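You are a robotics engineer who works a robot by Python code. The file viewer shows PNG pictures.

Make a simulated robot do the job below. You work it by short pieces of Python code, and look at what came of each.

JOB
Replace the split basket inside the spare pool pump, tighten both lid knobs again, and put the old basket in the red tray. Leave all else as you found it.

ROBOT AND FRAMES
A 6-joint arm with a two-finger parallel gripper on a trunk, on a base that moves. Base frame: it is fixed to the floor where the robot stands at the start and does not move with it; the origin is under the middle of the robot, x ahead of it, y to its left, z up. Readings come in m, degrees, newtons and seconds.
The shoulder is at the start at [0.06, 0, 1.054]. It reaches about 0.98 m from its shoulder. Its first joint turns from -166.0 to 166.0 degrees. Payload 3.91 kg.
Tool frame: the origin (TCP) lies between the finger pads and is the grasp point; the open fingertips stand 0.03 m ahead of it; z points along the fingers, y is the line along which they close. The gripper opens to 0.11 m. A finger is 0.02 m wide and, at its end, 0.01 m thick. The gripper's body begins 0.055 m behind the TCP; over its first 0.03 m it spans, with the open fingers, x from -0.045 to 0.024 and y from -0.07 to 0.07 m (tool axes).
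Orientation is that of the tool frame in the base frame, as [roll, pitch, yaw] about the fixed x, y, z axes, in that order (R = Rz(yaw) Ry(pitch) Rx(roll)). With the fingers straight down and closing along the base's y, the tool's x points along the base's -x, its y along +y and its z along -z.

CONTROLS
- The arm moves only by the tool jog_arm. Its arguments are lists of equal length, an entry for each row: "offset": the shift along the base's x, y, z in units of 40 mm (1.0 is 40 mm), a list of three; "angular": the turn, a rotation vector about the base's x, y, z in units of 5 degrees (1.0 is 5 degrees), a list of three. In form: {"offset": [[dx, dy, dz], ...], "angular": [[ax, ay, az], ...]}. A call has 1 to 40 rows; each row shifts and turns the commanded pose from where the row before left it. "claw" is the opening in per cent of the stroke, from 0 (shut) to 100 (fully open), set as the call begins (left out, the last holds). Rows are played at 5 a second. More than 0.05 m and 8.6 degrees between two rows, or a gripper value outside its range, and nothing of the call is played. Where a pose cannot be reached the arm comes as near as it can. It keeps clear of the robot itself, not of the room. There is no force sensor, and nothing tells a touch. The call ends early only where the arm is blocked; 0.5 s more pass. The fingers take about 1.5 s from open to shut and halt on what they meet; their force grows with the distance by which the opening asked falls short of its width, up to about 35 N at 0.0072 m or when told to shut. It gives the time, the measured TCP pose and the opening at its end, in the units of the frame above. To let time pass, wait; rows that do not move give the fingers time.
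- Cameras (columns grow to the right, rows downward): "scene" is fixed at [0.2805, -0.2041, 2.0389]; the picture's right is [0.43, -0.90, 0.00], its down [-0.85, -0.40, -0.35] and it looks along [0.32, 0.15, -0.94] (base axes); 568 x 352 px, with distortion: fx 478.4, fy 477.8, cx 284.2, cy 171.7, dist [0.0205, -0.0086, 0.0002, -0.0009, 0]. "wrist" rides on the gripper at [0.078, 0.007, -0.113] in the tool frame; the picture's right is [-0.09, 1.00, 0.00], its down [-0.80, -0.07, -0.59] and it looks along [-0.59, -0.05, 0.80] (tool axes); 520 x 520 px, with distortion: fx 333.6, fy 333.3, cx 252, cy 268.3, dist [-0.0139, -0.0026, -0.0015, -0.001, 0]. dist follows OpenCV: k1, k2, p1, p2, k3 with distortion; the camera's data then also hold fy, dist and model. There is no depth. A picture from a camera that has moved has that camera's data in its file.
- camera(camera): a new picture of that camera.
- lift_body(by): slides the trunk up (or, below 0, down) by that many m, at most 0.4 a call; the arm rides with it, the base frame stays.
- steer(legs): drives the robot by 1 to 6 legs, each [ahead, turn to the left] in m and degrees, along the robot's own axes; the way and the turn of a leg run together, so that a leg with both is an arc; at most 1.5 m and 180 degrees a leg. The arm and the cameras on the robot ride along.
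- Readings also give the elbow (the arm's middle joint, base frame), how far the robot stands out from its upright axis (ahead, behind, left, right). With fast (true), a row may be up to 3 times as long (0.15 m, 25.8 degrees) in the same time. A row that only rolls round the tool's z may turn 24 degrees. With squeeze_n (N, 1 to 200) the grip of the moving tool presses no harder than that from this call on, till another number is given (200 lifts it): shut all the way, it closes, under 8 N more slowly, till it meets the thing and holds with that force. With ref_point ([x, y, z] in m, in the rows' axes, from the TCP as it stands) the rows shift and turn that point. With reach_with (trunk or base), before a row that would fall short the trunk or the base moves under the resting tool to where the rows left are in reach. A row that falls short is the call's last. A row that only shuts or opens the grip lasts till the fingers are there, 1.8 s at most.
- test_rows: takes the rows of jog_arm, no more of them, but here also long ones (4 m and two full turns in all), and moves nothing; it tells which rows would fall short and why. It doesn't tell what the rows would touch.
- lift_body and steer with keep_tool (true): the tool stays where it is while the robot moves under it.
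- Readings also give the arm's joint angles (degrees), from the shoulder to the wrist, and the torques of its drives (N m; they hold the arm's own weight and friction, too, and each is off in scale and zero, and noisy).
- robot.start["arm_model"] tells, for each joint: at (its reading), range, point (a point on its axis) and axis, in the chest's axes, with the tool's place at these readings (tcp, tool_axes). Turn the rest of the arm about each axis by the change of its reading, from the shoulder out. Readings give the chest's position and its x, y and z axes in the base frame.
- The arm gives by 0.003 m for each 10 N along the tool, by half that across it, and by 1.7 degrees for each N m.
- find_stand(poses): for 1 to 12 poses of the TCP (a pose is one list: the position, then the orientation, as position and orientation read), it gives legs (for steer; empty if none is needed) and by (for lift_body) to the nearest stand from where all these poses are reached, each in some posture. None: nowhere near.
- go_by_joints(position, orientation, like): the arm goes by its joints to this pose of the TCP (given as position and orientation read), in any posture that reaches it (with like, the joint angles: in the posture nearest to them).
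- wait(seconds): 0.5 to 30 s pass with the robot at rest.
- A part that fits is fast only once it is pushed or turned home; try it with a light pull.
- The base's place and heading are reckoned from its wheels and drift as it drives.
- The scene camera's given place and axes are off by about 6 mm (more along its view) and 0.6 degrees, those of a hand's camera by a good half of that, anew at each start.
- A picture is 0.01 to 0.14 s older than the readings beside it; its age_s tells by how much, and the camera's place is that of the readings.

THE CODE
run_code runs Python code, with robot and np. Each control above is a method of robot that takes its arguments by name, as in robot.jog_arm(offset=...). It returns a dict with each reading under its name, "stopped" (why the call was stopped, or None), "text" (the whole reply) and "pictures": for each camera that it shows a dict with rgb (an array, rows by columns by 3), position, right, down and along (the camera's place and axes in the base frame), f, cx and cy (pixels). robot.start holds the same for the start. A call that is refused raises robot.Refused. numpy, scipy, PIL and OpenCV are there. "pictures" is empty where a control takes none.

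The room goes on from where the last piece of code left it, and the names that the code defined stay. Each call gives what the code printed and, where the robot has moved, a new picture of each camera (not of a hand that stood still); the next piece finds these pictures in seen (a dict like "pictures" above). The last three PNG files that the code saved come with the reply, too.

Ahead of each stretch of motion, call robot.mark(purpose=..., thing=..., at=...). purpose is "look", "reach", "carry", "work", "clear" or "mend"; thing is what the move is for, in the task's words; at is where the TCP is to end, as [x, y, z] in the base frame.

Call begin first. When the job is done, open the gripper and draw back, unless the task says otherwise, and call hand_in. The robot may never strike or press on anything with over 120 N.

Request:
begin()

```text
The code runs in /workdir/runs/start0.
clock: 0.0
position: [0.3712, -0.3104, 1.0638]
orientation: [180.0, 0.1, 180.0]
finger_gap: 0.11
joint angles: [44.9, 10.4, 0.0, 113.0, 0.0, 56.5, -44.9]
joint torques: [-1.06, -13.46, -0.44, -6.52, 0.35, 0.2, 0.14]
elbow: [0.1382, -0.0778, 1.441]
trunk travel left (down, up): [-0.479, 0.131]
robot x, y, heading: [0.001, 0.0008, 0.3]
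stands out: [0.429, 0.26, 0.263, 0.38]
chest position: [0.0, -0.0003, 1.054]
chest axes: [[1.0, 0.0, -0.0001], [0.0, 1.0, 0.0], [0.0001, 0.0, 1.0]]
at 0 s; pictures: scene, wrist
```

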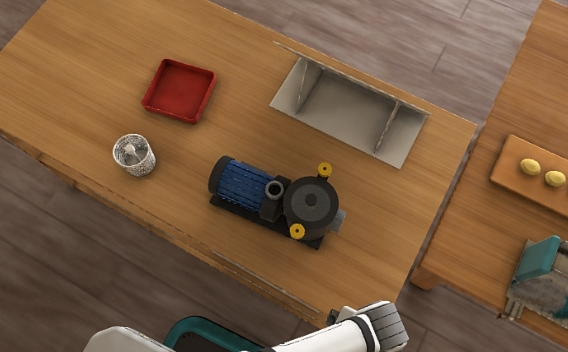

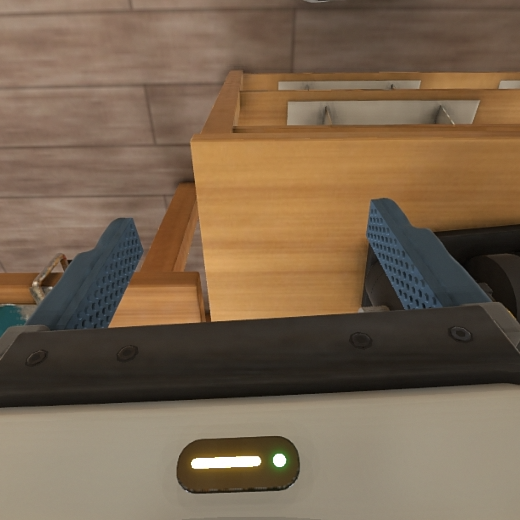

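```python
from PIL import Image
import cv2
s=robot.start
for k,v in s.items():
    if k not in('pictures','text'): print(k,v)
for n,p in s['pictures'].items():
    print(n,{k:v for k,v in p.items() if k!='rgb'})
im=Image.fromarray(s['pictures']['scene']['rgb'])
im.resize((1704,1056),Image.LANCZOS).save('a.png')
im.crop((195,135,365,265)).resize((1360,1040),Image.BICUBIC).save('b.png')
im.crop((95,45,235,195)).resize((980,1050),Image.BICUBIC).save('c.png')
```

```text
stopped None
clock 0.0
position [0.3712, -0.3104, 1.0638]
orientation [180.0, 0.1, 180.0]
finger_gap 0.11
joint angles [44.9, 10.4, 0.0, 113.0, 0.0, 56.5, -44.9]
joint torques [-1.06, -13.46, -0.44, -6.52, 0.35, 0.2, 0.14]
elbow [0.1382, -0.0778, 1.441]
trunk travel left (down, up) [-0.479, 0.131]
robot x, y, heading [0.001, 0.0008, 0.3]
stands out [0.429, 0.26, 0.263, 0.38]
chest position [0.0, -0.0003, 1.054]
chest axes [[1.0, 0.0, -0.0001], [0.0, 1.0, 0.0], [0.0001, 0.0, 1.0]]
arm_model {'at': [44.86, 10.44, 0.0, 113.04, 0.0, 56.53, -44.86], 'range': [[-164.0, 164.0], [-84.0, 118.0], [0.0, 0.0], [2.0, 147.0], [-164.0, 164.0], [-115.0, 115.0], [-172.0, 172.0]], 'point': [[0.0599, 0.0, -0.1598], [0.0599, 0.0, 0.0002], [0.0753, -0.0153, 0.1182], [0.1376, -0.0773, 0.3867], [0.2224, -0.1617, 0.3529], [0.3712, -0.3097, 0.2141], [0.3712, -0.3097, 0.1441]], 'axis': [[0.0001, 0.0, -1.0], [0.7054, 0.7088, 0.0], [0.0, 0.0, 0.0], [0.7054, 0.7088, 0.0], [0.5913, -0.5884, -0.5516], [0.7054, 0.7088, 0.0], [0.0, 0.0, -1.0]], 'slides': [False, False, False, False, False, False, False], 'tcp': [0.3712, -0.3097, 0.0091], 'tool_axes': [[-1.0, 0.0, 0.0], [0.0, 1.0, 0.0], [0.0, 0.0, -1.0]]}
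scene {'position': array([ 0.2805, -0.2041,  2.0389]), 'right': array([ 0.4263, -0.9046,  0.    ]), 'down': array([-0.8459, -0.3987, -0.3543]), 'along': array([ 0.3205,  0.151 , -0.9351]), 'f': 478.4, 'cx': 284.2, 'cy': 171.7, 'fy': 477.8, 'dist': array([ 0.0205, -0.0086,  0.0002, -0.0009,  0.    ]), 'model': 'radial', 'age_s': 0.049}
wrist {'position': array([ 0.2934, -0.3031,  1.1761]), 'right': array([8.820e-02, 9.961e-01, 7.000e-04]), 'down': array([ 0.8008, -0.0714,  0.5947]), 'along': array([ 0.5924, -0.0519, -0.804 ]), 'f': 333.6, 'cx': 252.0, 'cy': 268.3, 'fy': 333.3, 'dist': array([-0.0139, -0.0026, -0.0015, -0.001 ,  0.    ]), 'model': 'radial', 'age_s': 0.047}
at 0 s; pictures: a.png, b.png, c.png
```

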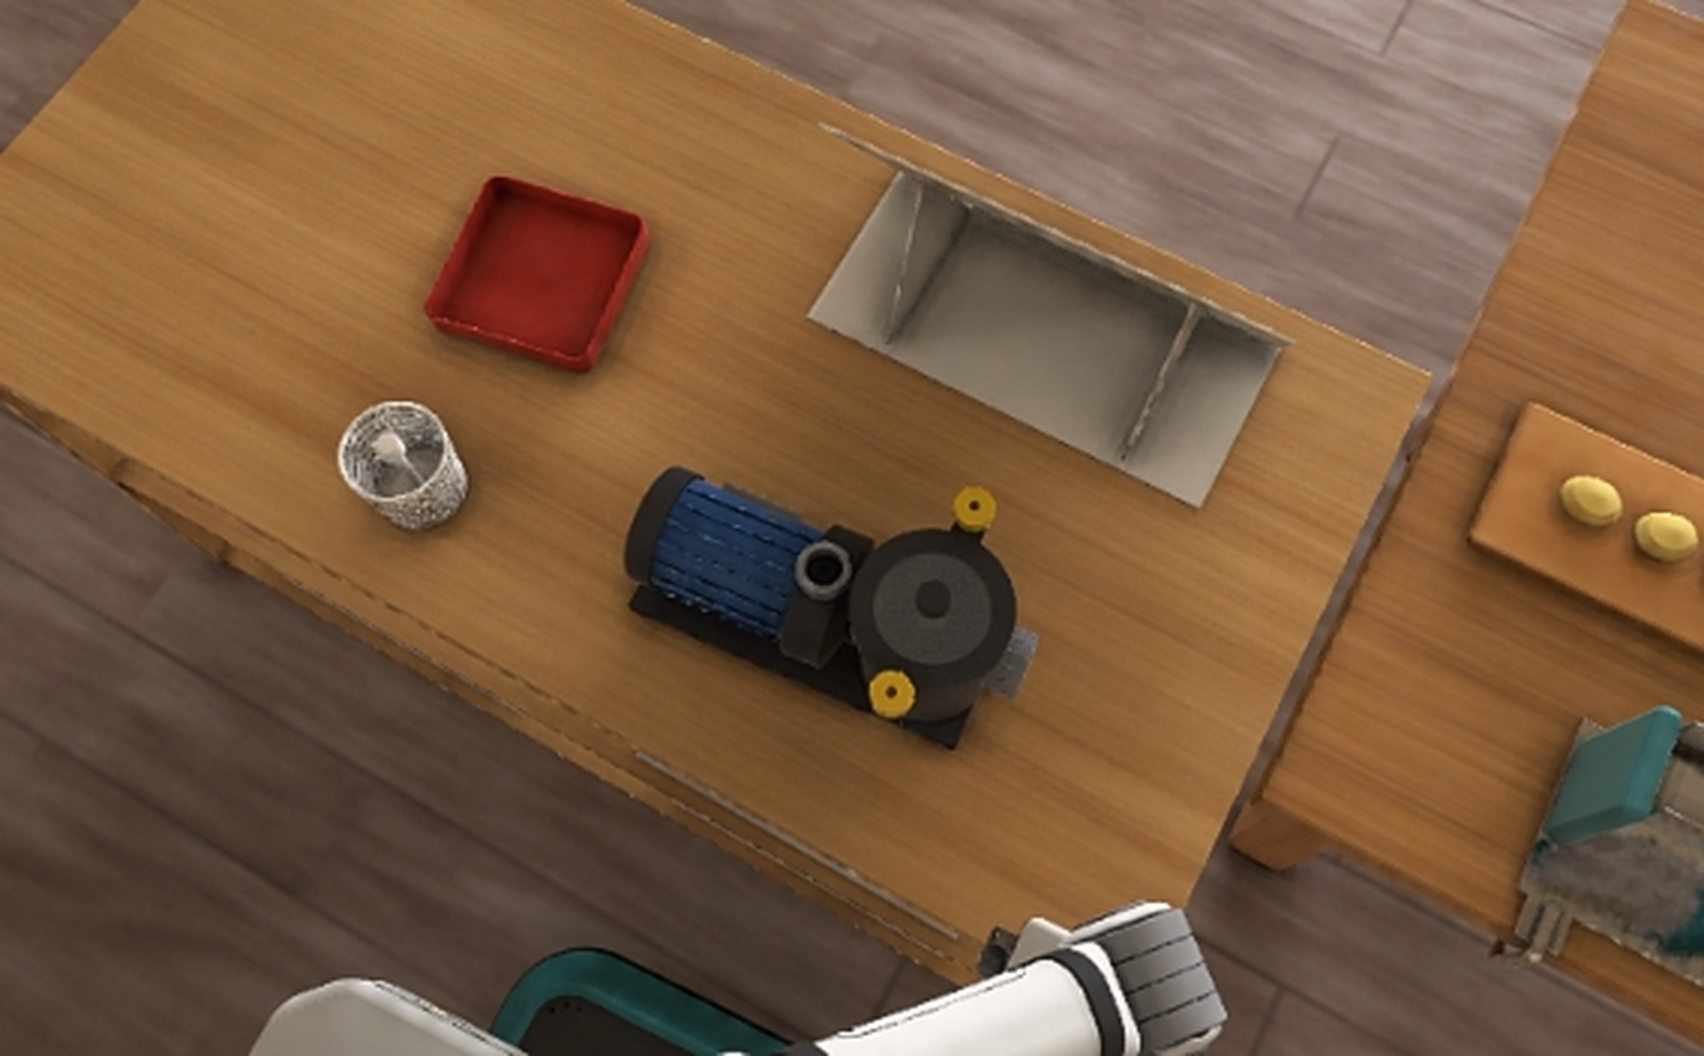

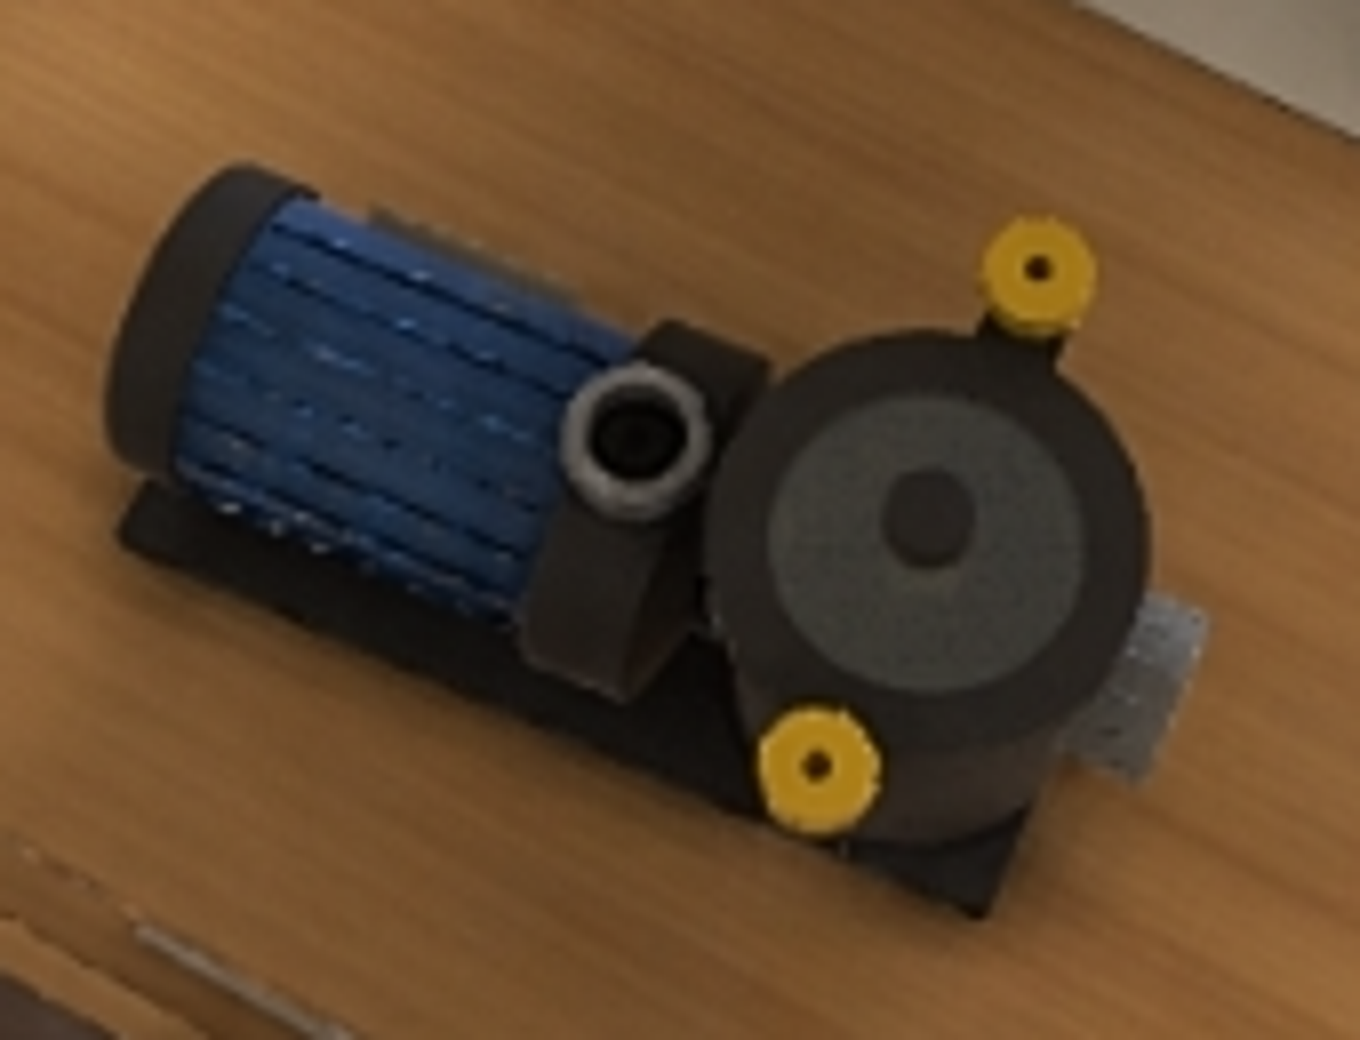

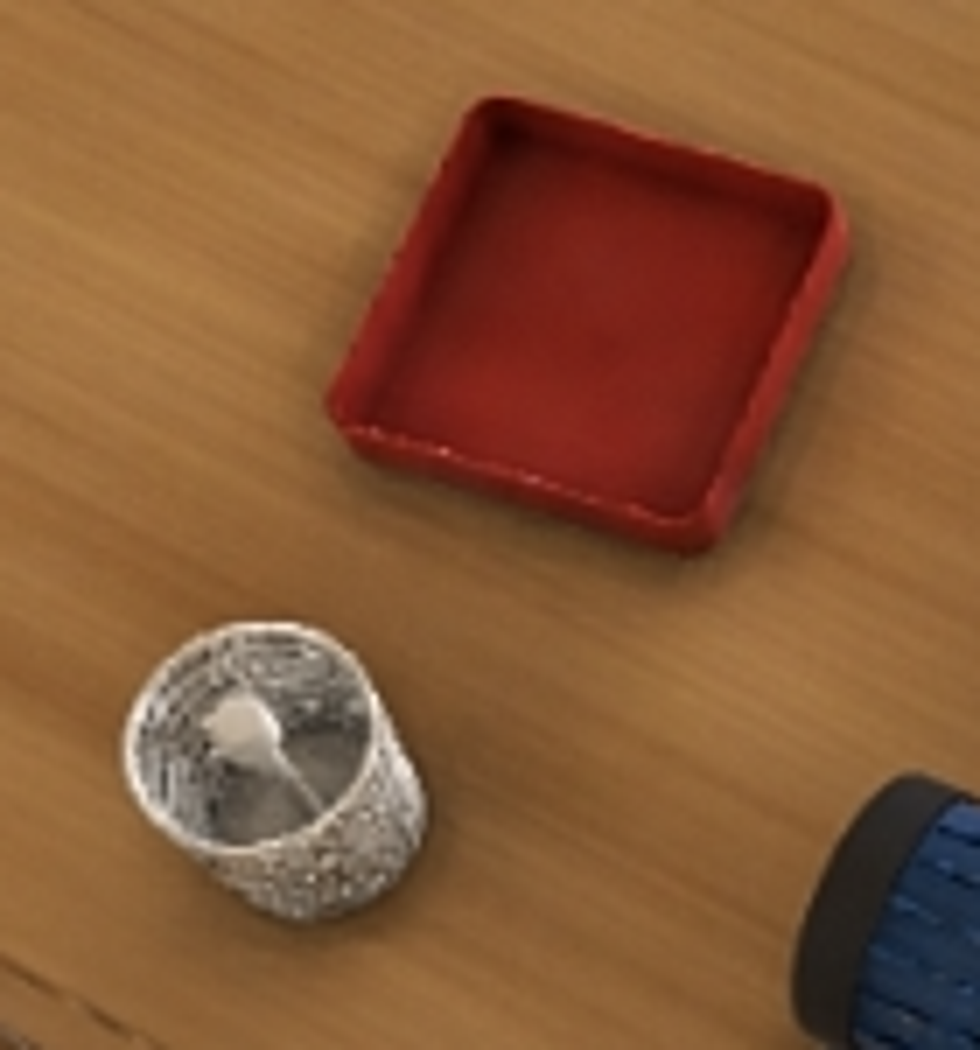

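```python
from scipy.spatial.transform import Rotation as Rot
def K(p): return np.array([[p['f'],0,p['cx']],[0,p.get('fy',p['f']),p['cy']],[0,0,1.]])
def ray(p,u,v):
    x=cv2.undistortPoints(np.array([[[u,v]]],float),K(p),np.array(p['dist'],float))[0,0]
    d=x[0]*np.array(p['right'])+x[1]*np.array(p['down'])+np.array(p['along'])
    return np.array(p['position']),d/np.linalg.norm(d)
def atz(p,u,v,z):
    o,d=ray(p,u,v); return o+d*(z-o[2])/d[2]
def proj(p,X):
    X=np.atleast_2d(np.array(X,float))-p['position']
    c=np.stack([X@p['right'],X@p['down'],X@p['along']],1)
    return cv2.projectPoints(c,np.zeros(3),np.zeros(3),K(p),np.array(p['dist'],float))[0][:,0]
def tri(obs):
    A=np.zeros((3,3));b=np.zeros(3);rs=[]
    for p,u,v in obs:
        o,d=ray(p,u,v);M=np.eye(3)-np.outer(d,d);A+=M;b+=M@o;rs.append((o,M))
    X=np.linalg.solve(A,b)
    return X,[float(np.linalg.norm(M@(X-o))) for o,M in rs]
def crop(p,box,sc,name,gain=1.0,gamma=1.0):
    a=p['rgb'].astype(float)/255
    a=np.clip(a*gain,0,1)**gamma
    im=Image.fromarray((a*255).astype(np.uint8)).crop(box)
    im.resize((im.width*sc,im.height*sc),Image.BICUBIC).save(name)
np.set_printoptions(precision=4,suppress=True)
S0=s['pictures']['scene'];W0=s['pictures']['wrist']
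print(tri([(S0,1262/3,797/3),(W0,199,272)]))
for z in (0.7,0.75,0.8,0.85):
    print(z,'W corner',atz(W0,192,138,z),atz(W0,206,320,z),atz(W0,519,138,z),'S edge',atz(S0,1430/3,374/3,z),atz(S0,1190/3,900/3,z),atz(S0,0,388/3,z),atz(S0,960/3,950/3,z))
crop(W0,(0,0,520,360),3,'a.png',gamma=0.7)
crop(S0,(195,135,365,265),8,'b.png',gamma=0.55)
```

```text
(array([ 0.6533, -0.4429,  0.6865]), [0.010140850423384749, 0.010140850423384737])
0.7 W corner [ 0.4143 -0.3964  0.7   ] [ 0.7647 -0.4372  0.7   ] [0.4528 0.057  0.7   ] S edge [ 1.1352 -0.4614  0.7   ] [ 0.5326 -0.4226  0.7   ] [0.4934 0.8615 0.7   ] [ 0.4041 -0.2521  0.7   ]
0.75 W corner [ 0.4016 -0.3866  0.75  ] [ 0.7152 -0.4231  0.75  ] [0.4361 0.0191 0.75  ] S edge [ 1.1033 -0.4518  0.75  ] [ 0.5232 -0.4145  0.75  ] [0.4855 0.8217 0.75  ] [ 0.3995 -0.2503  0.75  ]
0.8 W corner [ 0.3889 -0.3768  0.8   ] [ 0.6657 -0.409   0.8   ] [ 0.4193 -0.0187  0.8   ] S edge [ 1.0714 -0.4422  0.8   ] [ 0.5137 -0.4063  0.8   ] [0.4775 0.7819 0.8   ] [ 0.3949 -0.2485  0.8   ]
0.85 W corner [ 0.3762 -0.367   0.85  ] [ 0.6162 -0.3949  0.85  ] [ 0.4026 -0.0565  0.85  ] S edge [ 1.0395 -0.4326  0.85  ] [ 0.5043 -0.3982  0.85  ] [0.4696 0.7421 0.85  ] [ 0.3903 -0.2467  0.85  ]
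at 0 s; pictures: a.png, b.png
```

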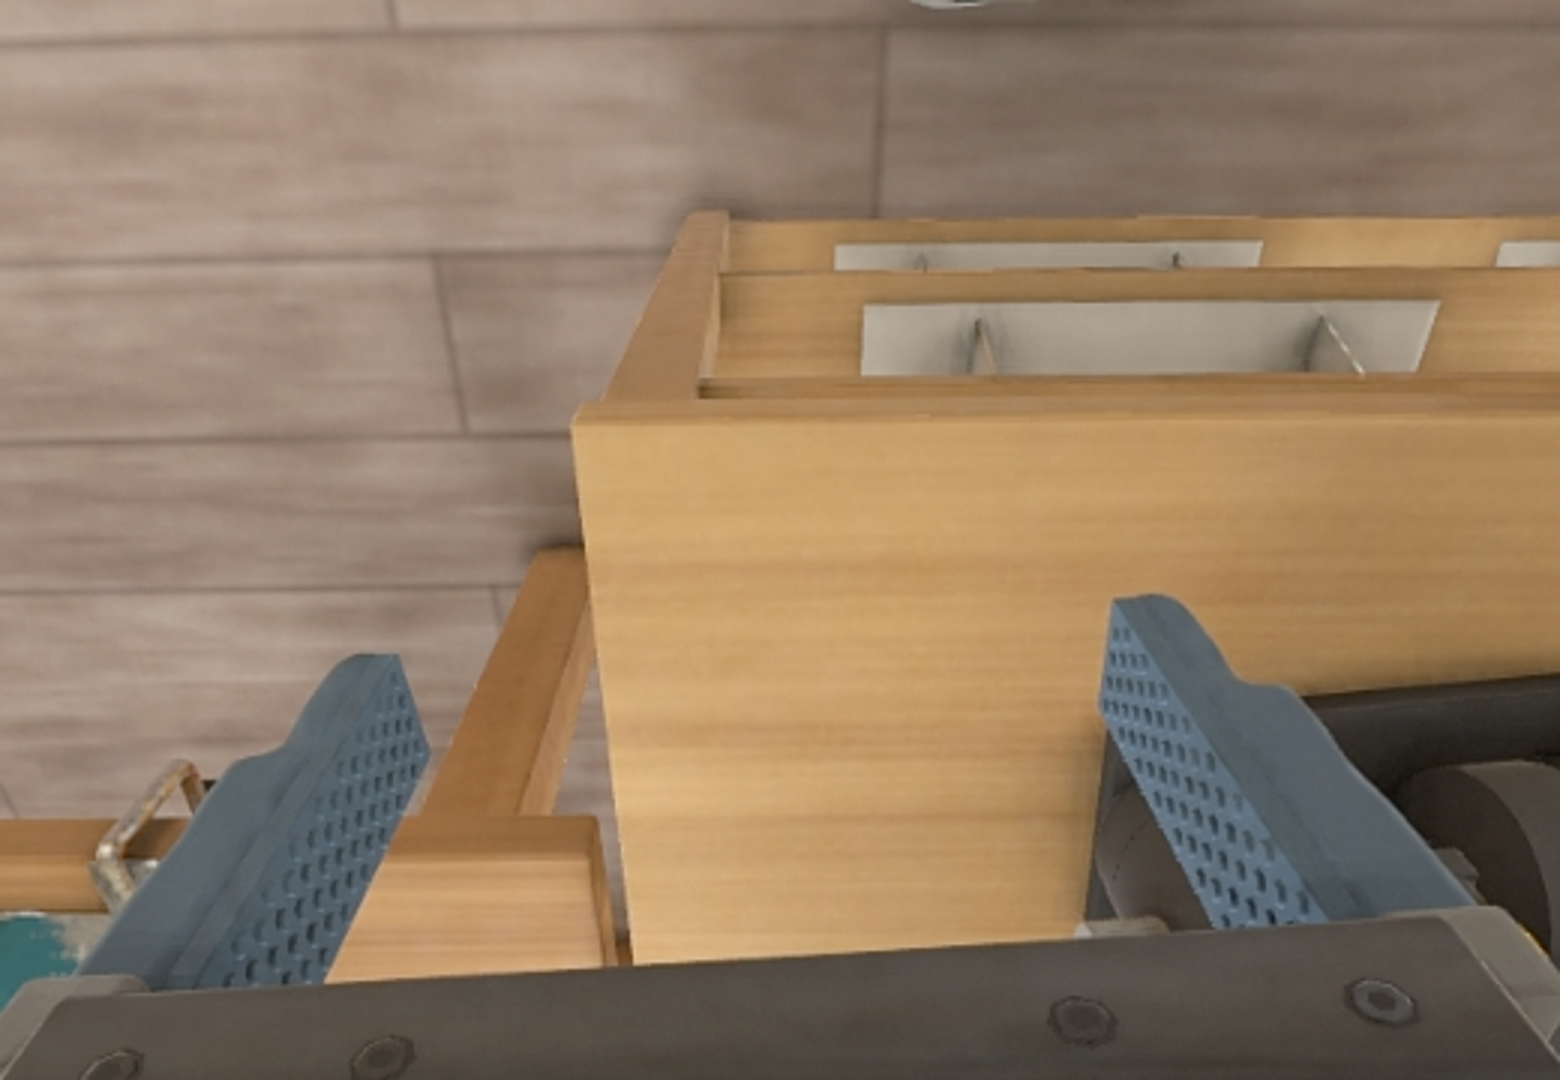

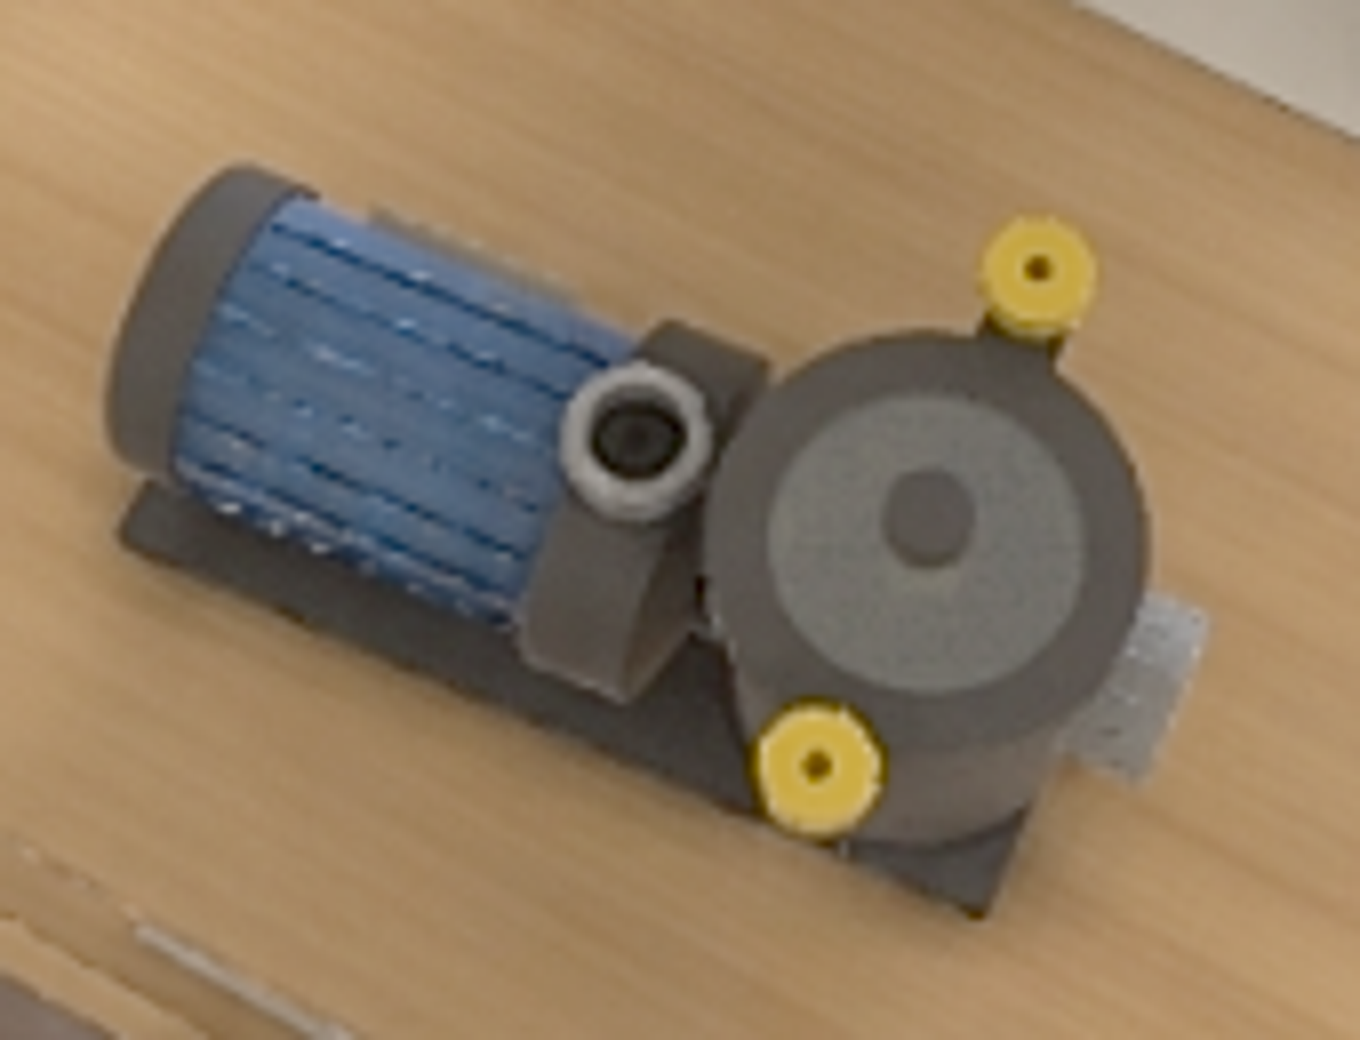

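```python
for z in (0.68,0.7,0.72,0.75,0.78):
    print(z,'W',atz(W0,572/3-.33,428/3-.33,z),atz(W0,633/3-.33,965/3-.33,z),atz(W0,519,418/3-.33,z),'base',atz(W0,1104/3,700/3,z),atz(W0,1085/3,920/3,z),atz(W0,519,675/3,z))
    print('    S',atz(S0,1430/3,374/3,z),atz(S0,1190/3,900/3,z),'base',atz(S0,195+985/8-.44,135+915/8-.44,z),atz(S0,195+120/8-.44,135+545/8-.44,z))
def sb(x,y): return 195+x/8-.44,135+y/8-.44
for z in (0.88,0.92,0.96,1.0):
    a=atz(S0,*sb(817,765),z);b=atz(S0,*sb(1038,267),z)
    print(z,'near',a,'far',b,np.linalg.norm(a-b),'lidknob',atz(S0,*sb(929,512),z),'lid',atz(S0,*sb(927,542),z), 'knobD',np.linalg.norm(atz(S0,*sb(757,765),z)-atz(S0,*sb(880,765),z)),'lidD',np.linalg.norm(atz(S0,*sb(705,540),z)-atz(S0,*sb(1150,540),z)))
def sc_(x,y): return 95+x/7-.43,45+y/7-.43
for z in (0.73,0.8,0.84,0.88):
    print(z,'basket knob',atz(S0,*sc_(240,722),z),'rim',atz(S0,*sc_(252,738),z),'bottom',atz(S0,*sc_(320,820),z),'tray',atz(S0,*sc_(590,320),z))
```

```text
0.68 W [ 0.4252 -0.4039  0.68  ] [ 0.7893 -0.4337  0.68  ] [0.461  0.0726 0.68  ] base [ 0.6022 -0.1296  0.68  ] [ 0.7754 -0.122   0.68  ] [0.6084 0.1276 0.68  ]
    S [ 1.148  -0.4652  0.68  ] [ 0.5363 -0.4259  0.68  ] base [ 0.5731 -0.1722  0.68  ] [0.5631 0.1734 0.68  ]
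0.7 W [ 0.4199 -0.3998  0.7   ] [ 0.7693 -0.4284  0.7   ] [0.4542 0.0575 0.7   ] base [ 0.5897 -0.1366  0.7   ] [ 0.7559 -0.1293  0.7   ] [0.5957 0.1102 0.7   ]
    S [ 1.1352 -0.4614  0.7   ] [ 0.5326 -0.4226  0.7   ] base [ 0.5688 -0.1727  0.7   ] [0.559  0.1679 0.7   ]
0.72 W [ 0.4146 -0.3958  0.72  ] [ 0.7493 -0.4232  0.72  ] [0.4475 0.0423 0.72  ] base [ 0.5773 -0.1436  0.72  ] [ 0.7365 -0.1366  0.72  ] [0.583  0.0929 0.72  ]
    S [ 1.1225 -0.4575  0.72  ] [ 0.5288 -0.4194  0.72  ] base [ 0.5645 -0.1732  0.72  ] [0.5548 0.1623 0.72  ]
0.75 W [ 0.4066 -0.3897  0.75  ] [ 0.7193 -0.4153  0.75  ] [0.4373 0.0196 0.75  ] base [ 0.5586 -0.1541  0.75  ] [ 0.7074 -0.1475  0.75  ] [0.564  0.0668 0.75  ]
    S [ 1.1033 -0.4518  0.75  ] [ 0.5232 -0.4145  0.75  ] base [ 0.558  -0.1739  0.75  ] [0.5486 0.154  0.75  ]
0.78 W [ 0.3986 -0.3836  0.78  ] [ 0.6893 -0.4074  0.78  ] [ 0.4272 -0.0031  0.78  ] base [ 0.5399 -0.1646  0.78  ] [ 0.6782 -0.1585  0.78  ] [0.5449 0.0408 0.78  ]
    S [ 1.0842 -0.446   0.78  ] [ 0.5175 -0.4096  0.78  ] base [ 0.5516 -0.1746  0.78  ] [0.5423 0.1456 0.78  ]
0.88 near [ 0.5507 -0.111   0.88  ] far [ 0.7316 -0.1068  0.88  ] 0.18097303722074692 lidknob [ 0.6404 -0.1088  0.88  ] lid [ 0.631  -0.1123  0.88  ] knobD 0.03805612190370614 lidD 0.1407072411025362
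0.92 near [ 0.5414 -0.1142  0.92  ] far [ 0.716  -0.1101  0.92  ] 0.17472666437681728 lidknob [ 0.6279 -0.1121  0.92  ] lid [ 0.6189 -0.1155  0.92  ] knobD 0.03674259625339264 lidD 0.13585066189457914
0.96 near [ 0.532  -0.1174  0.96  ] far [ 0.7005 -0.1135  0.96  ] 0.16848029153288796 lidknob [ 0.6155 -0.1154  0.96  ] lid [ 0.6068 -0.1187  0.96  ] knobD 0.03542907060307919 lidD 0.1309940826866221
1.0 near [ 0.5227 -0.1206  1.    ] far [ 0.6849 -0.1169  1.    ] 0.16223391868895842 lidknob [ 0.6031 -0.1187  1.    ] lid [ 0.5947 -0.1218  1.    ] knobD 0.03411554495276571 lidD 0.12613750347866495
0.73 basket knob [0.6013 0.4577 0.73  ] rim [0.5971 0.4492 0.73  ] bottom [0.5771 0.4036 0.73  ] tray [0.8352 0.4207 0.73  ]
0.8 basket knob [0.5842 0.4223 0.8   ] rim [0.5802 0.4143 0.8   ] bottom [0.5613 0.3711 0.8   ] tray [0.8055 0.3873 0.8   ]
0.84 basket knob [0.5744 0.4021 0.84  ] rim [0.5705 0.3943 0.84  ] bottom [0.5522 0.3526 0.84  ] tray [0.7885 0.3682 0.84  ]
0.88 basket knob [0.5646 0.3819 0.88  ] rim [0.5609 0.3743 0.88  ] bottom [0.5431 0.334  0.88  ] tray [0.7716 0.3491 0.88  ]
at 0 s; pictures: none, as the robot has not moved
```

```python
def Rof(o): return Rot.from_euler('xyz',o,degrees=True)
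def Rdown(yaw): return Rot.from_euler('xyz',[180,0,yaw],degrees=True)
cmdP=np.array([0.3712,-0.3104,1.0638]); cmdR=Rdown(180)
last=s
def rows_for(wps,v=0.04,w=7.5,P=None,R=None,ease=True):
    # wps: list of (pos, Rot or None); one flowing path through them
    P=cmdP if P is None else P; R=cmdR if R is None else R
    Ps=[np.array(P,float)];Rs=[R];L=[0.]
    for p,r in wps:
        p=Ps[-1] if p is None else np.array(p,float); r=Rs[-1] if r is None else r
        c=max(np.linalg.norm(p-Ps[-1])/v,np.degrees((r*Rs[-1].inv()).magnitude())/w,1e-6)
        Ps.append(p);Rs.append(r);L.append(L[-1]+c)
    T=L[-1]
    if ease and T>1.5:
        n=int(np.ceil(T))+1; wts=np.ones(n);wts[0]=wts[-1]=0.5
    else:
        n=max(1,int(np.ceil(T-1e-6))); wts=np.ones(n)
    ts=np.cumsum(wts)/wts.sum()*T
    off=[];ang=[];pp=Ps[0];rr=Rs[0]
    for t in ts:
        i=min(max(np.searchsorted(L,t-1e-9)-1,0),len(L)-2);f=(t-L[i])/(L[i+1]-L[i])
        p=Ps[i]+f*(Ps[i+1]-Ps[i]);r=Rot.from_rotvec(f*(Rs[i+1]*Rs[i].inv()).as_rotvec())*Rs[i]
        off.append(((p-pp)/0.04).tolist());ang.append((np.degrees((r*rr.inv()).as_rotvec())/5).tolist());pp=p;rr=r
    return off,ang,pp,rr
def rep(r):
    print('t',r['clock'],'pos',r['position'],'ori',r['orientation'],'gap',r['finger_gap'],'stop',r['stopped'],'| err mm',np.round((np.array(r['position'])-cmdP)*1000,1),'deg',np.round(np.degrees((Rof(r['orientation'])*cmdR.inv()).as_rotvec()),1))
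    print('   j',r['joint angles'],'tq',r['joint torques'])
def go(wps,claw=None,v=0.04,w=7.5,quiet=False,ease=True,**kw):
    global cmdP,cmdR,last
    off,ang,p,r=rows_for(wps,v,w,ease=ease)
    if claw is not None: kw['claw']=claw
    res=robot.jog_arm(offset=off,angular=ang,**kw)
    cmdP,cmdR=p,r;last=res
    if res['stopped']: print(res['text'])
    if not quiet: rep(res)
    return res
def grip(claw,**kw):
    global last
    res=robot.jog_arm(offset=[[0,0,0]],angular=[[0,0,0]],claw=claw,**kw);last=res;rep(res);return res
def cam(n='wrist'): return robot.camera(camera=n)['pictures'][n]
robot.mark(purpose='reach',thing='near lid knob',at=[0.50,-0.175,1.06])
r=go([([0.50,-0.175,1.06],None)])
print(r['text'])
W1=cam();crop(W1,(0,0,520,360),3,'a.png',gamma=0.6)
```

```text
t 1.7 pos [0.5012, -0.173, 1.0581] ori [-179.9, 0.0, 180.0] gap 0.11 stop None | err mm [ 1.2  2.  -1.9] deg [-0.1  0.   0. ]
   j [21.5, 15.1, 0.0, 107.3, -0.1, 57.6, -21.4] tq [-1.93, -15.61, -0.51, -6.35, 0.44, 0.14, 0.13]
clock: 1.7
position: [0.5012, -0.173, 1.0581]
orientation: [-179.9, 0.0, 180.0]
finger_gap: 0.11
joint angles: [21.5, 15.1, 0.0, 107.3, -0.1, 57.6, -21.4]
joint torques: [-1.93, -15.61, -0.51, -6.35, 0.44, 0.14, 0.13]
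elbow: [0.1894, -0.0533, 1.4292]
joints allow a turn about the tool's z of: [190.0, -150.0]
trunk travel left (down, up): [-0.479, 0.131]
robot x, y, heading: [0.001, 0.0008, 0.3]
stands out: [0.555, 0.26, 0.263, 0.263]
chest position: [-0.0001, -0.0003, 1.054]
chest axes: [[1.0, 0.0, 0.0], [0.0, 1.0, 0.0], [0.0, 0.0, 1.0]]
at 2 s; pictures: scene, wrist, a.png
```

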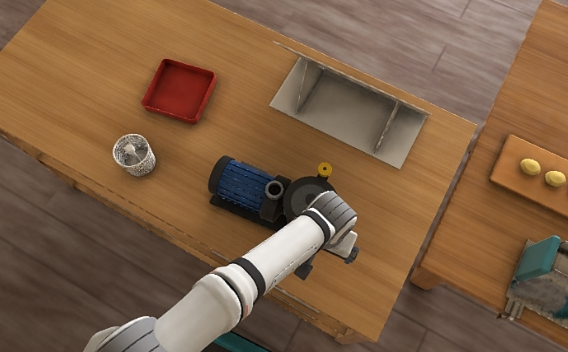

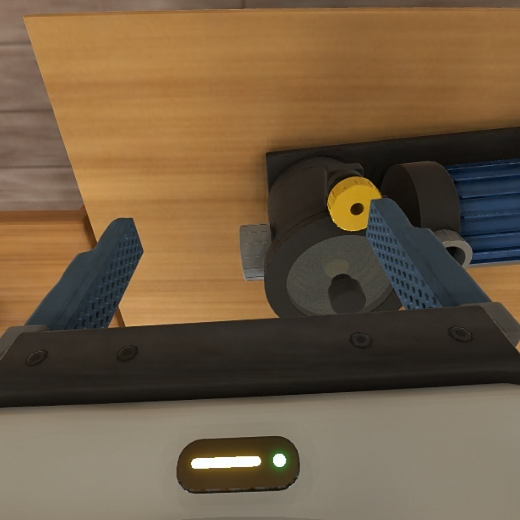

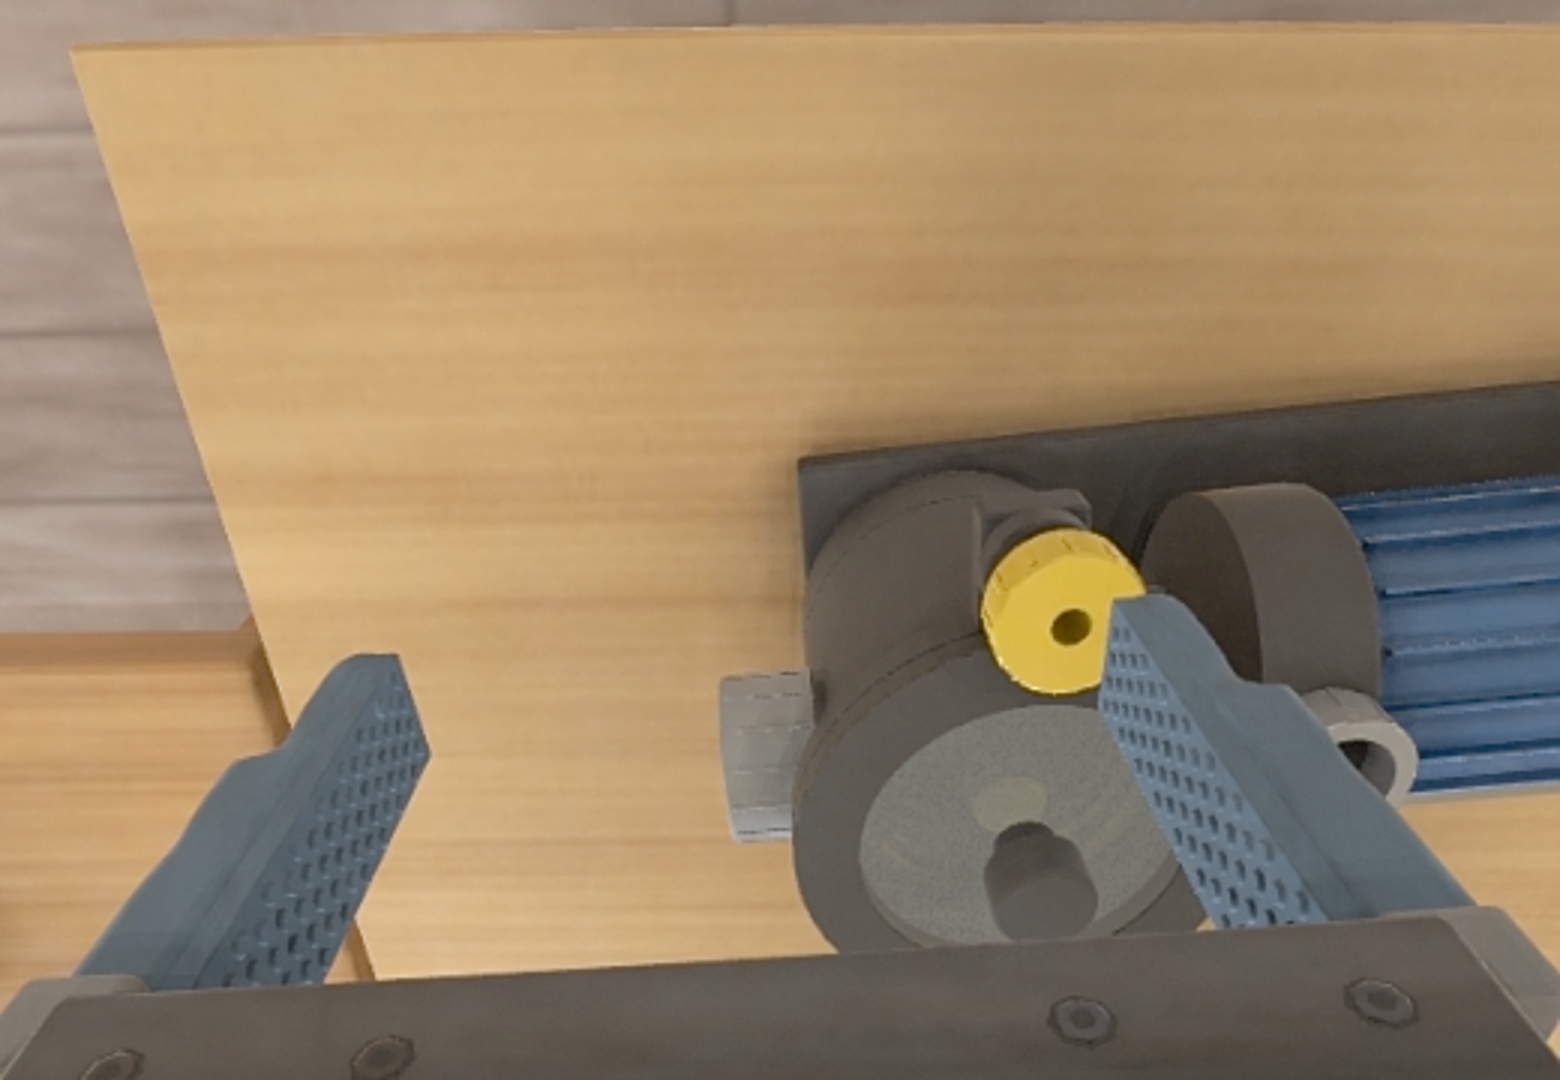

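```python
S1=seen['scene']
def avg(n='wrist',k=6):
    ps=[cam(n) for _ in range(k)]
    p=dict(ps[-1]);p['rgb']=np.clip(np.mean([q['rgb'].astype(float) for q in ps],0)+.5,0,255).astype(np.uint8);return p
W1=avg()
crop(W1,(255,140,415,325),7,'a.png',gain=1.6,gamma=0.7)
print('corner',tri([(W0,572/3-.33,428/3-.33),(W1,72/3-.33,49/3-.33)]))
print('knob',tri([(S0,*sb(817,765)),(W1,1071/3-.33,627/3-.33)]))
print('lidknob',tri([(S0,*sb(929,510)),(W1,1045/3-.33,905/3-.33)]))
print('base corner',tri([(S0,*sb(985,910)),(W1,799/3-.33,460/3-.33)]))
crop(S1,(330,290,410,352),10,'b.png')
print(robot.wait.__doc__)
```

```text
corner (array([ 0.3974, -0.3824,  0.78  ]), [0.001550243744402942, 0.0015502437444029715])
knob (array([ 0.5226, -0.1153,  0.9865]), [0.0053238252968170734, 0.0053238252968170405])
lidknob (array([ 0.6102, -0.1112,  0.9729]), [0.005373934158133011, 0.005373934158132975])
base corner (array([ 0.5726, -0.1662,  0.6933]), [0.005688811531655021, 0.005688811531655113])
None
at 2 s; pictures: a.png, b.png
```

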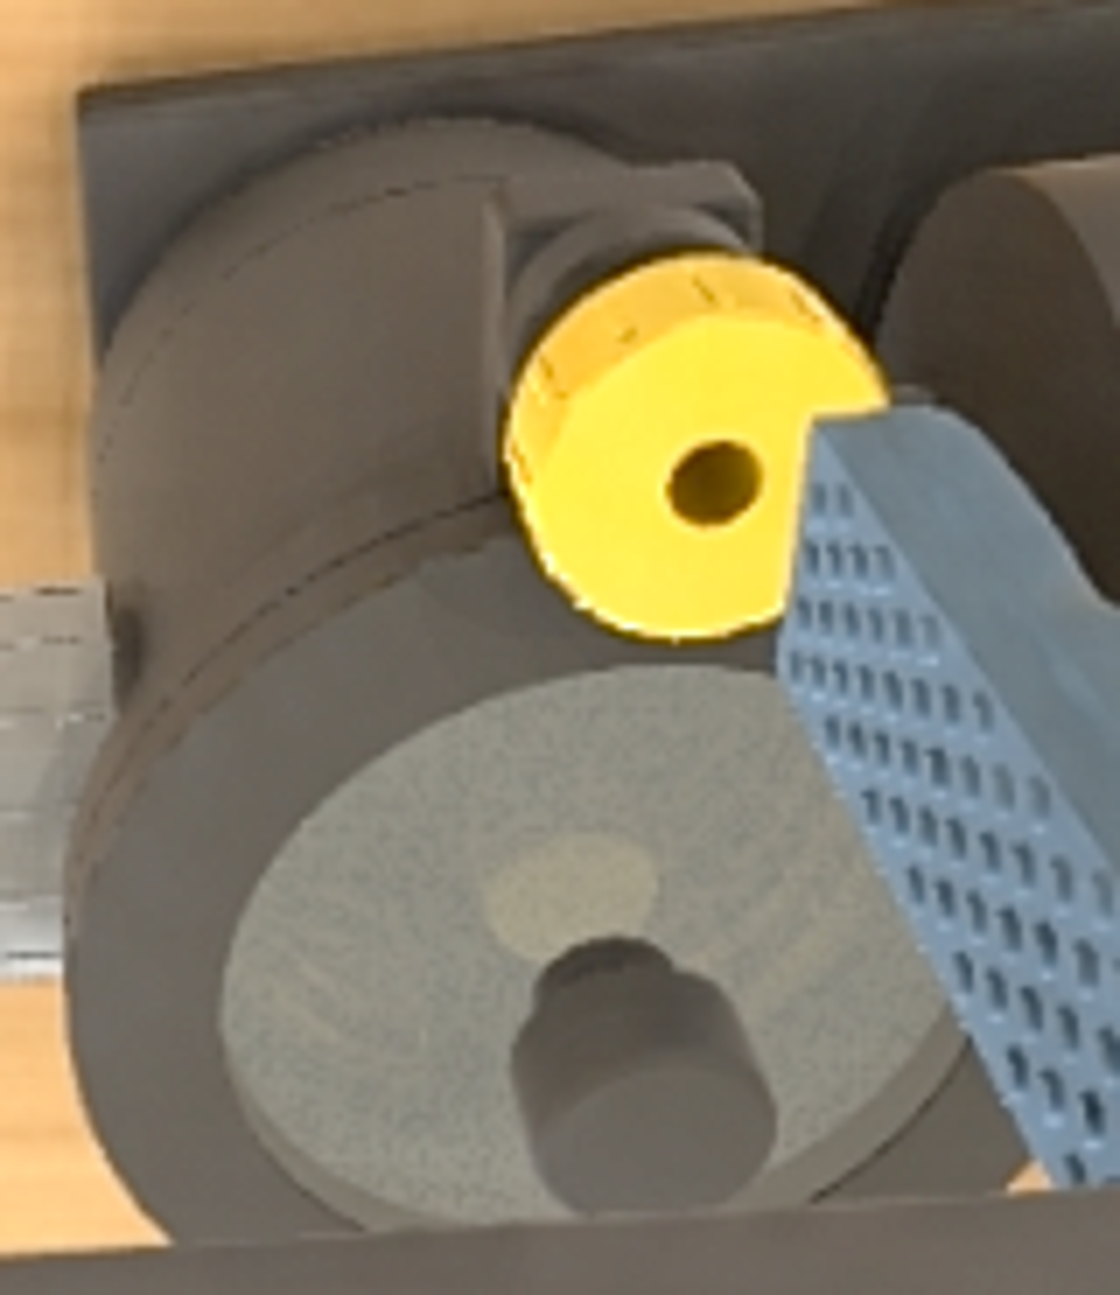

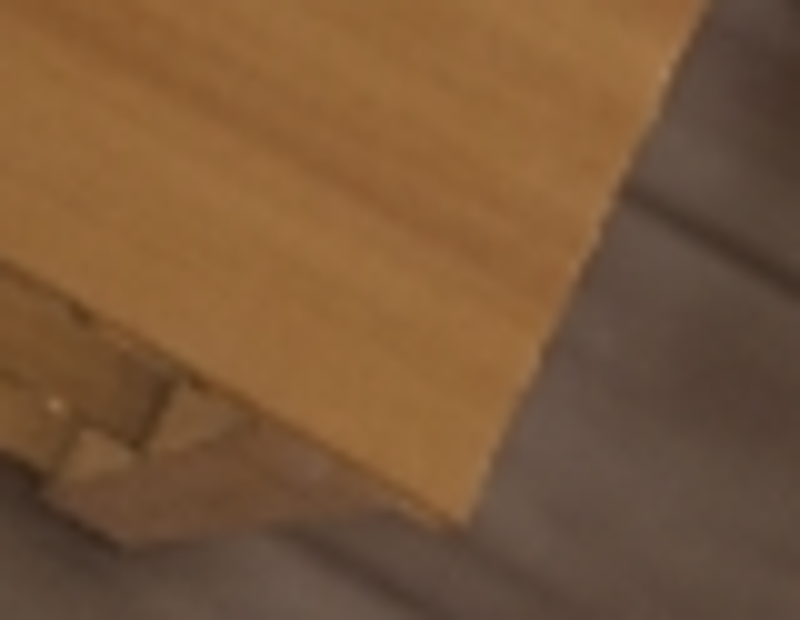

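```python
from scipy.optimize import least_squares
def adj(p,x):
    q=dict(p);R=Rot.from_rotvec(x[:3])
    for k in('right','down','along'): q[k]=R.apply(p[k])
    q['position']=p['position']+x[3:6];return q
def w1(x,y): return 255+x/7-.43,140+y/7-.43
pts={'corner':[(S0,(330+46.6-.45,290+52.3-.45)),(W0,(572/3-.33,428/3-.33)),(W1,(72/3-.33,49/3-.33))],
 'base':[(S0,sb(985,908)),(W1,w1(82,97))],
 'knob':[(S0,sb(817,765)),(W1,w1(716,482))],
 'lidk':[(S0,sb(929,508)),(W1,w1(655,1145))]}
names=list(pts)
X0=np.array([[0.397,-0.382,0.78],[0.55,-0.165,0.79],[0.52,-0.11,0.97],[0.61,-0.11,0.97]])
def res(x):
    Sa=adj(S0,x[:6]);o=list(x[:3]/0.008)+list(x[3:6]/0.006)
    for i,n in enumerate(names):
        for p,uv in pts[n]:
            o+=list((proj(Sa if p is S0 else p,x[6+3*i:9+3*i])[0]-uv)/(0.5 if p is S0 else 1.5))
    o.append((x[11]-x[8]-0.008)/0.004)
    return o
sol=least_squares(res,np.r_[np.zeros(6),X0.ravel()]);print(sol.x[:6],sol.x[6:].reshape(-1,3),sol.fun)
SA=adj(S0,sol.x[:6])
for z in(0.92,0.94,0.96,0.98): print(z,atz(W1,*w1(716,482),z),atz(SA,*sb(817,765),z),atz(SA,*sb(1038,267),z))
```

```text
[ 0.0094  0.0035 -0.0019  0.0003  0.0014 -0.0053] [[ 0.397  -0.3843  0.7766]
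 [ 0.5467 -0.1612  0.7838]
 [ 0.5235 -0.1085  0.9778]
 [ 0.6068 -0.1065  0.9765]] [ 1.1748  0.4355 -0.2397  0.0509  0.2353 -0.8752 -0.4361 -0.5799 -0.3184
 -1.4622 -0.5516  0.8862 -0.2239  0.6361  0.1575  0.8617  0.1092 -0.022
  0.0719 -0.0533  0.46    0.0438  0.4348 -0.1575 -0.2142]
0.92 [ 0.5538 -0.0912  0.92  ] [ 0.5367 -0.1033  0.92  ] [ 0.7104 -0.0996  0.92  ]
0.94 [ 0.5433 -0.0972  0.94  ] [ 0.5321 -0.105   0.94  ] [ 0.7027 -0.1014  0.94  ]
0.96 [ 0.5329 -0.1032  0.96  ] [ 0.5276 -0.1068  0.96  ] [ 0.695  -0.1033  0.96  ]
0.98 [ 0.5224 -0.1092  0.98  ] [ 0.523  -0.1086  0.98  ] [ 0.6872 -0.1051  0.98  ]
at 2 s; pictures: none, as the robot has not moved
```

```python
robot.mark(purpose='reach',thing='near lid knob',at=[0.523,-0.1085,1.035])
r=go([([0.523,-0.1085,1.035],Rdown(90))],claw=60,w=8.3)
W2=avg();crop(W2,(110,90,410,330),5,'a.png',gain=1.4,gamma=0.7)
print(r.get('joints allow a turn about the tool\'s z of'))
```

```text
t 4.6 pos [0.5232, -0.1087, 1.0345] ori [179.9, 0.1, 89.8] gap 0.0662 stop None | err mm [ 0.2 -0.2 -0.5] deg [-0.1 -0.1 -0.2]
   j [13.1, 17.0, 0.0, 108.9, -0.1, 53.9, 77.2] tq [-1.41, -16.0, -0.46, -6.41, 0.45, 0.27, 0.13]
[90.0, -250.0]
at 5 s; pictures: scene, wrist, a.png
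```

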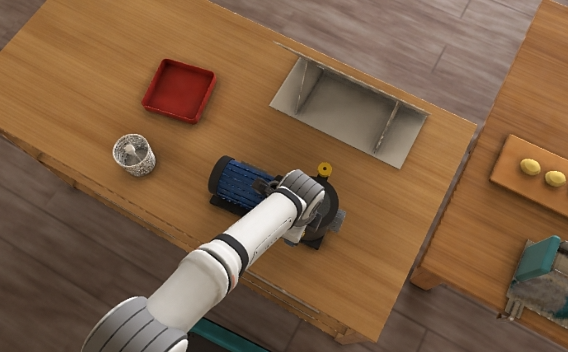

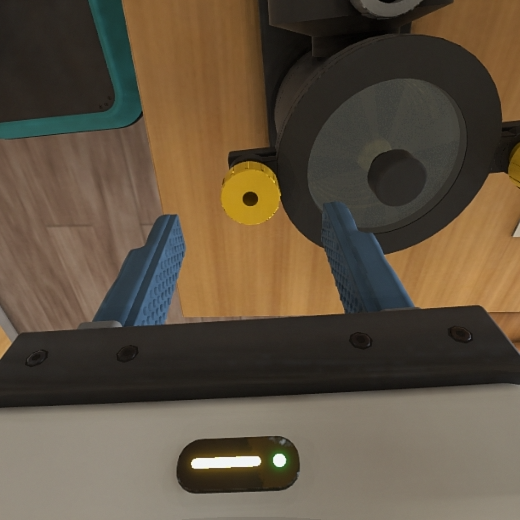

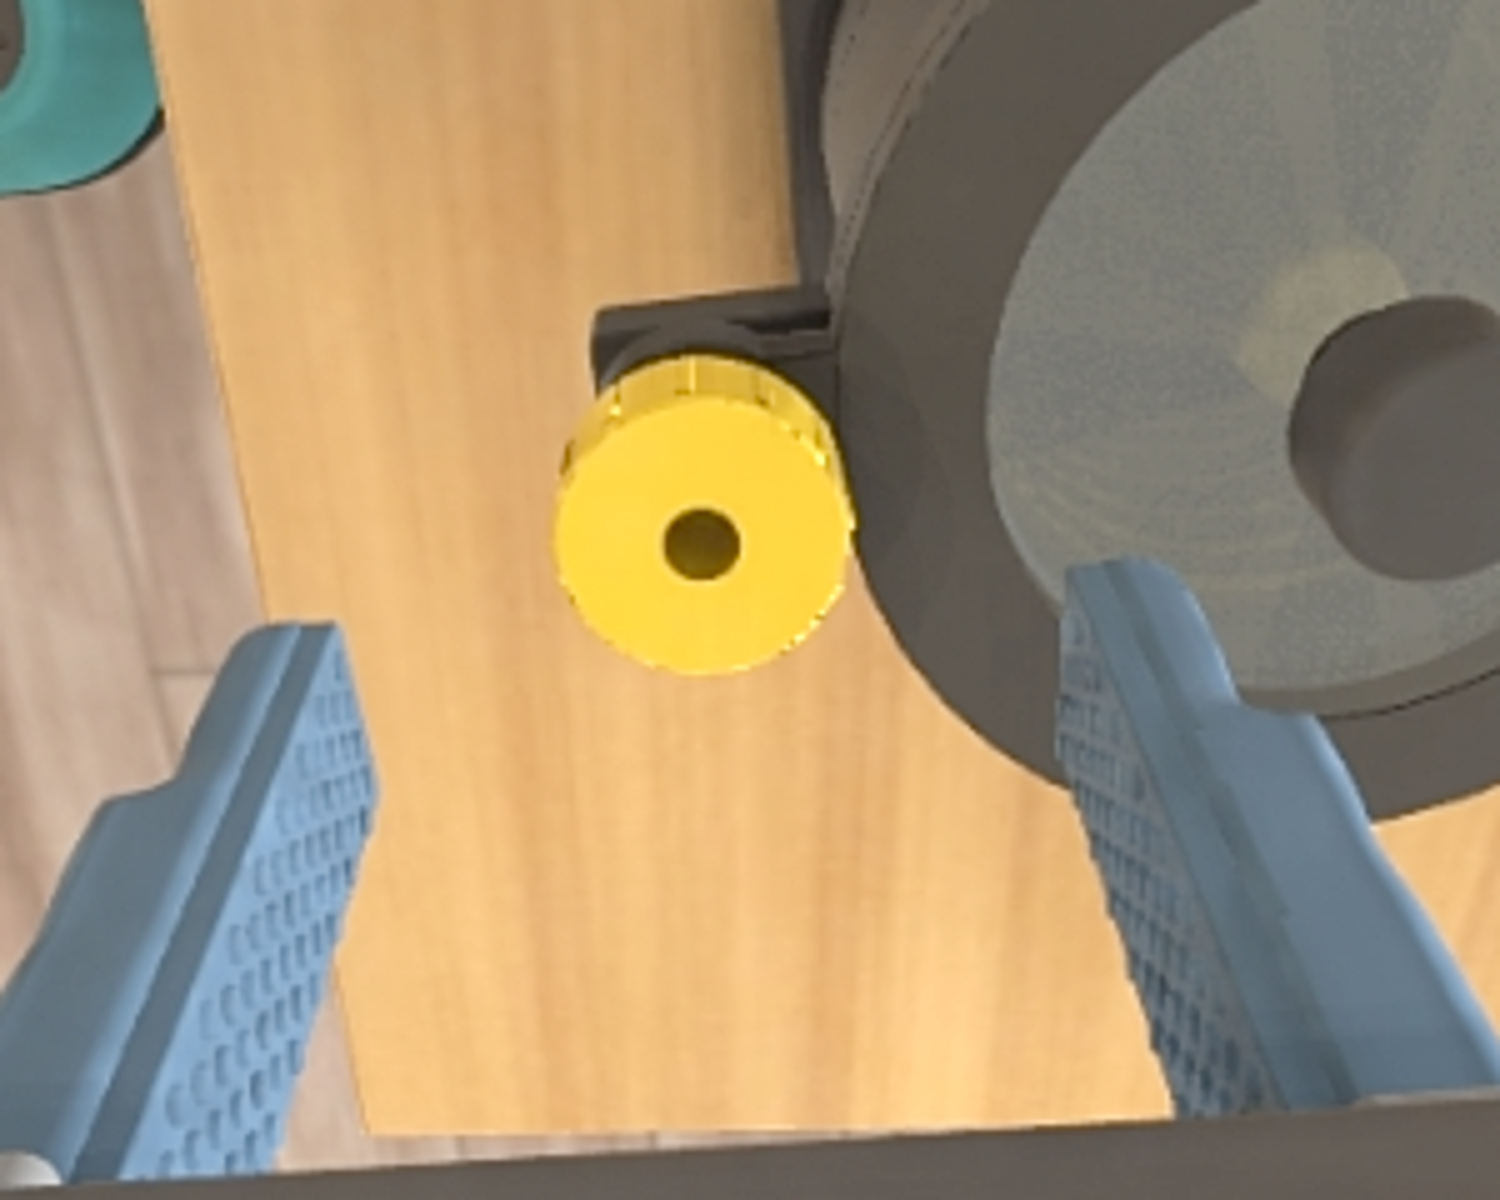

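```python
def w2(x,y): return 110+x/5-.4,90+y/5-.4
Kn,e=tri([(W1,*w1(716,482)),(W2,*w2(702,544))]);print(Kn,e)
print('top dia',np.linalg.norm(atz(W2,*w2(555,535),Kn[2])-atz(W2,*w2(850,535),Kn[2])),'hole',np.linalg.norm(atz(W2,*w2(663,544),Kn[2])-atz(W2,*w2(741,544),Kn[2])))
def circ(c,r,n=72):
    a=np.linspace(0,2*np.pi,n,endpoint=False);return np.c_[c[0]+r*np.cos(a),c[1]+r*np.sin(a),np.full(n,c[2])]
def overlay(p,box,sc,name,curves,gain=1.4,gamma=0.7):
    a=np.clip(p['rgb'].astype(float)/255*gain,0,1)**gamma
    im=Image.fromarray((a*255).astype(np.uint8)).crop(box);im=np.array(im.resize((im.width*sc,im.height*sc),Image.BICUBIC))
    cols=[(255,0,0),(0,255,0),(0,128,255),(255,0,255),(0,255,255),(255,255,255)]
    for i,c in enumerate(curves):
        for u,v in proj(p,c):
            if np.isfinite(u) and abs(u)<3000 and abs(v)<3000: cv2.circle(im,(int((u-box[0]+.5)*sc),int((v-box[1]+.5)*sc)),2,cols[i%6],-1)
    Image.fromarray(im).save(name)
crop(W2,(205,130,305,235),12,'a.png',gain=3,gamma=0.7)
crop(W2,(250,0,520,270),5,'b.png',gain=2.5,gamma=0.7)
```

```text
[ 0.5233 -0.1081  0.9774] [0.0005131902851027379, 0.0005131902851027017]
top dia 0.032027883735200276 hole 0.008496785243630763
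at 5 s; pictures: a.png, b.png
```

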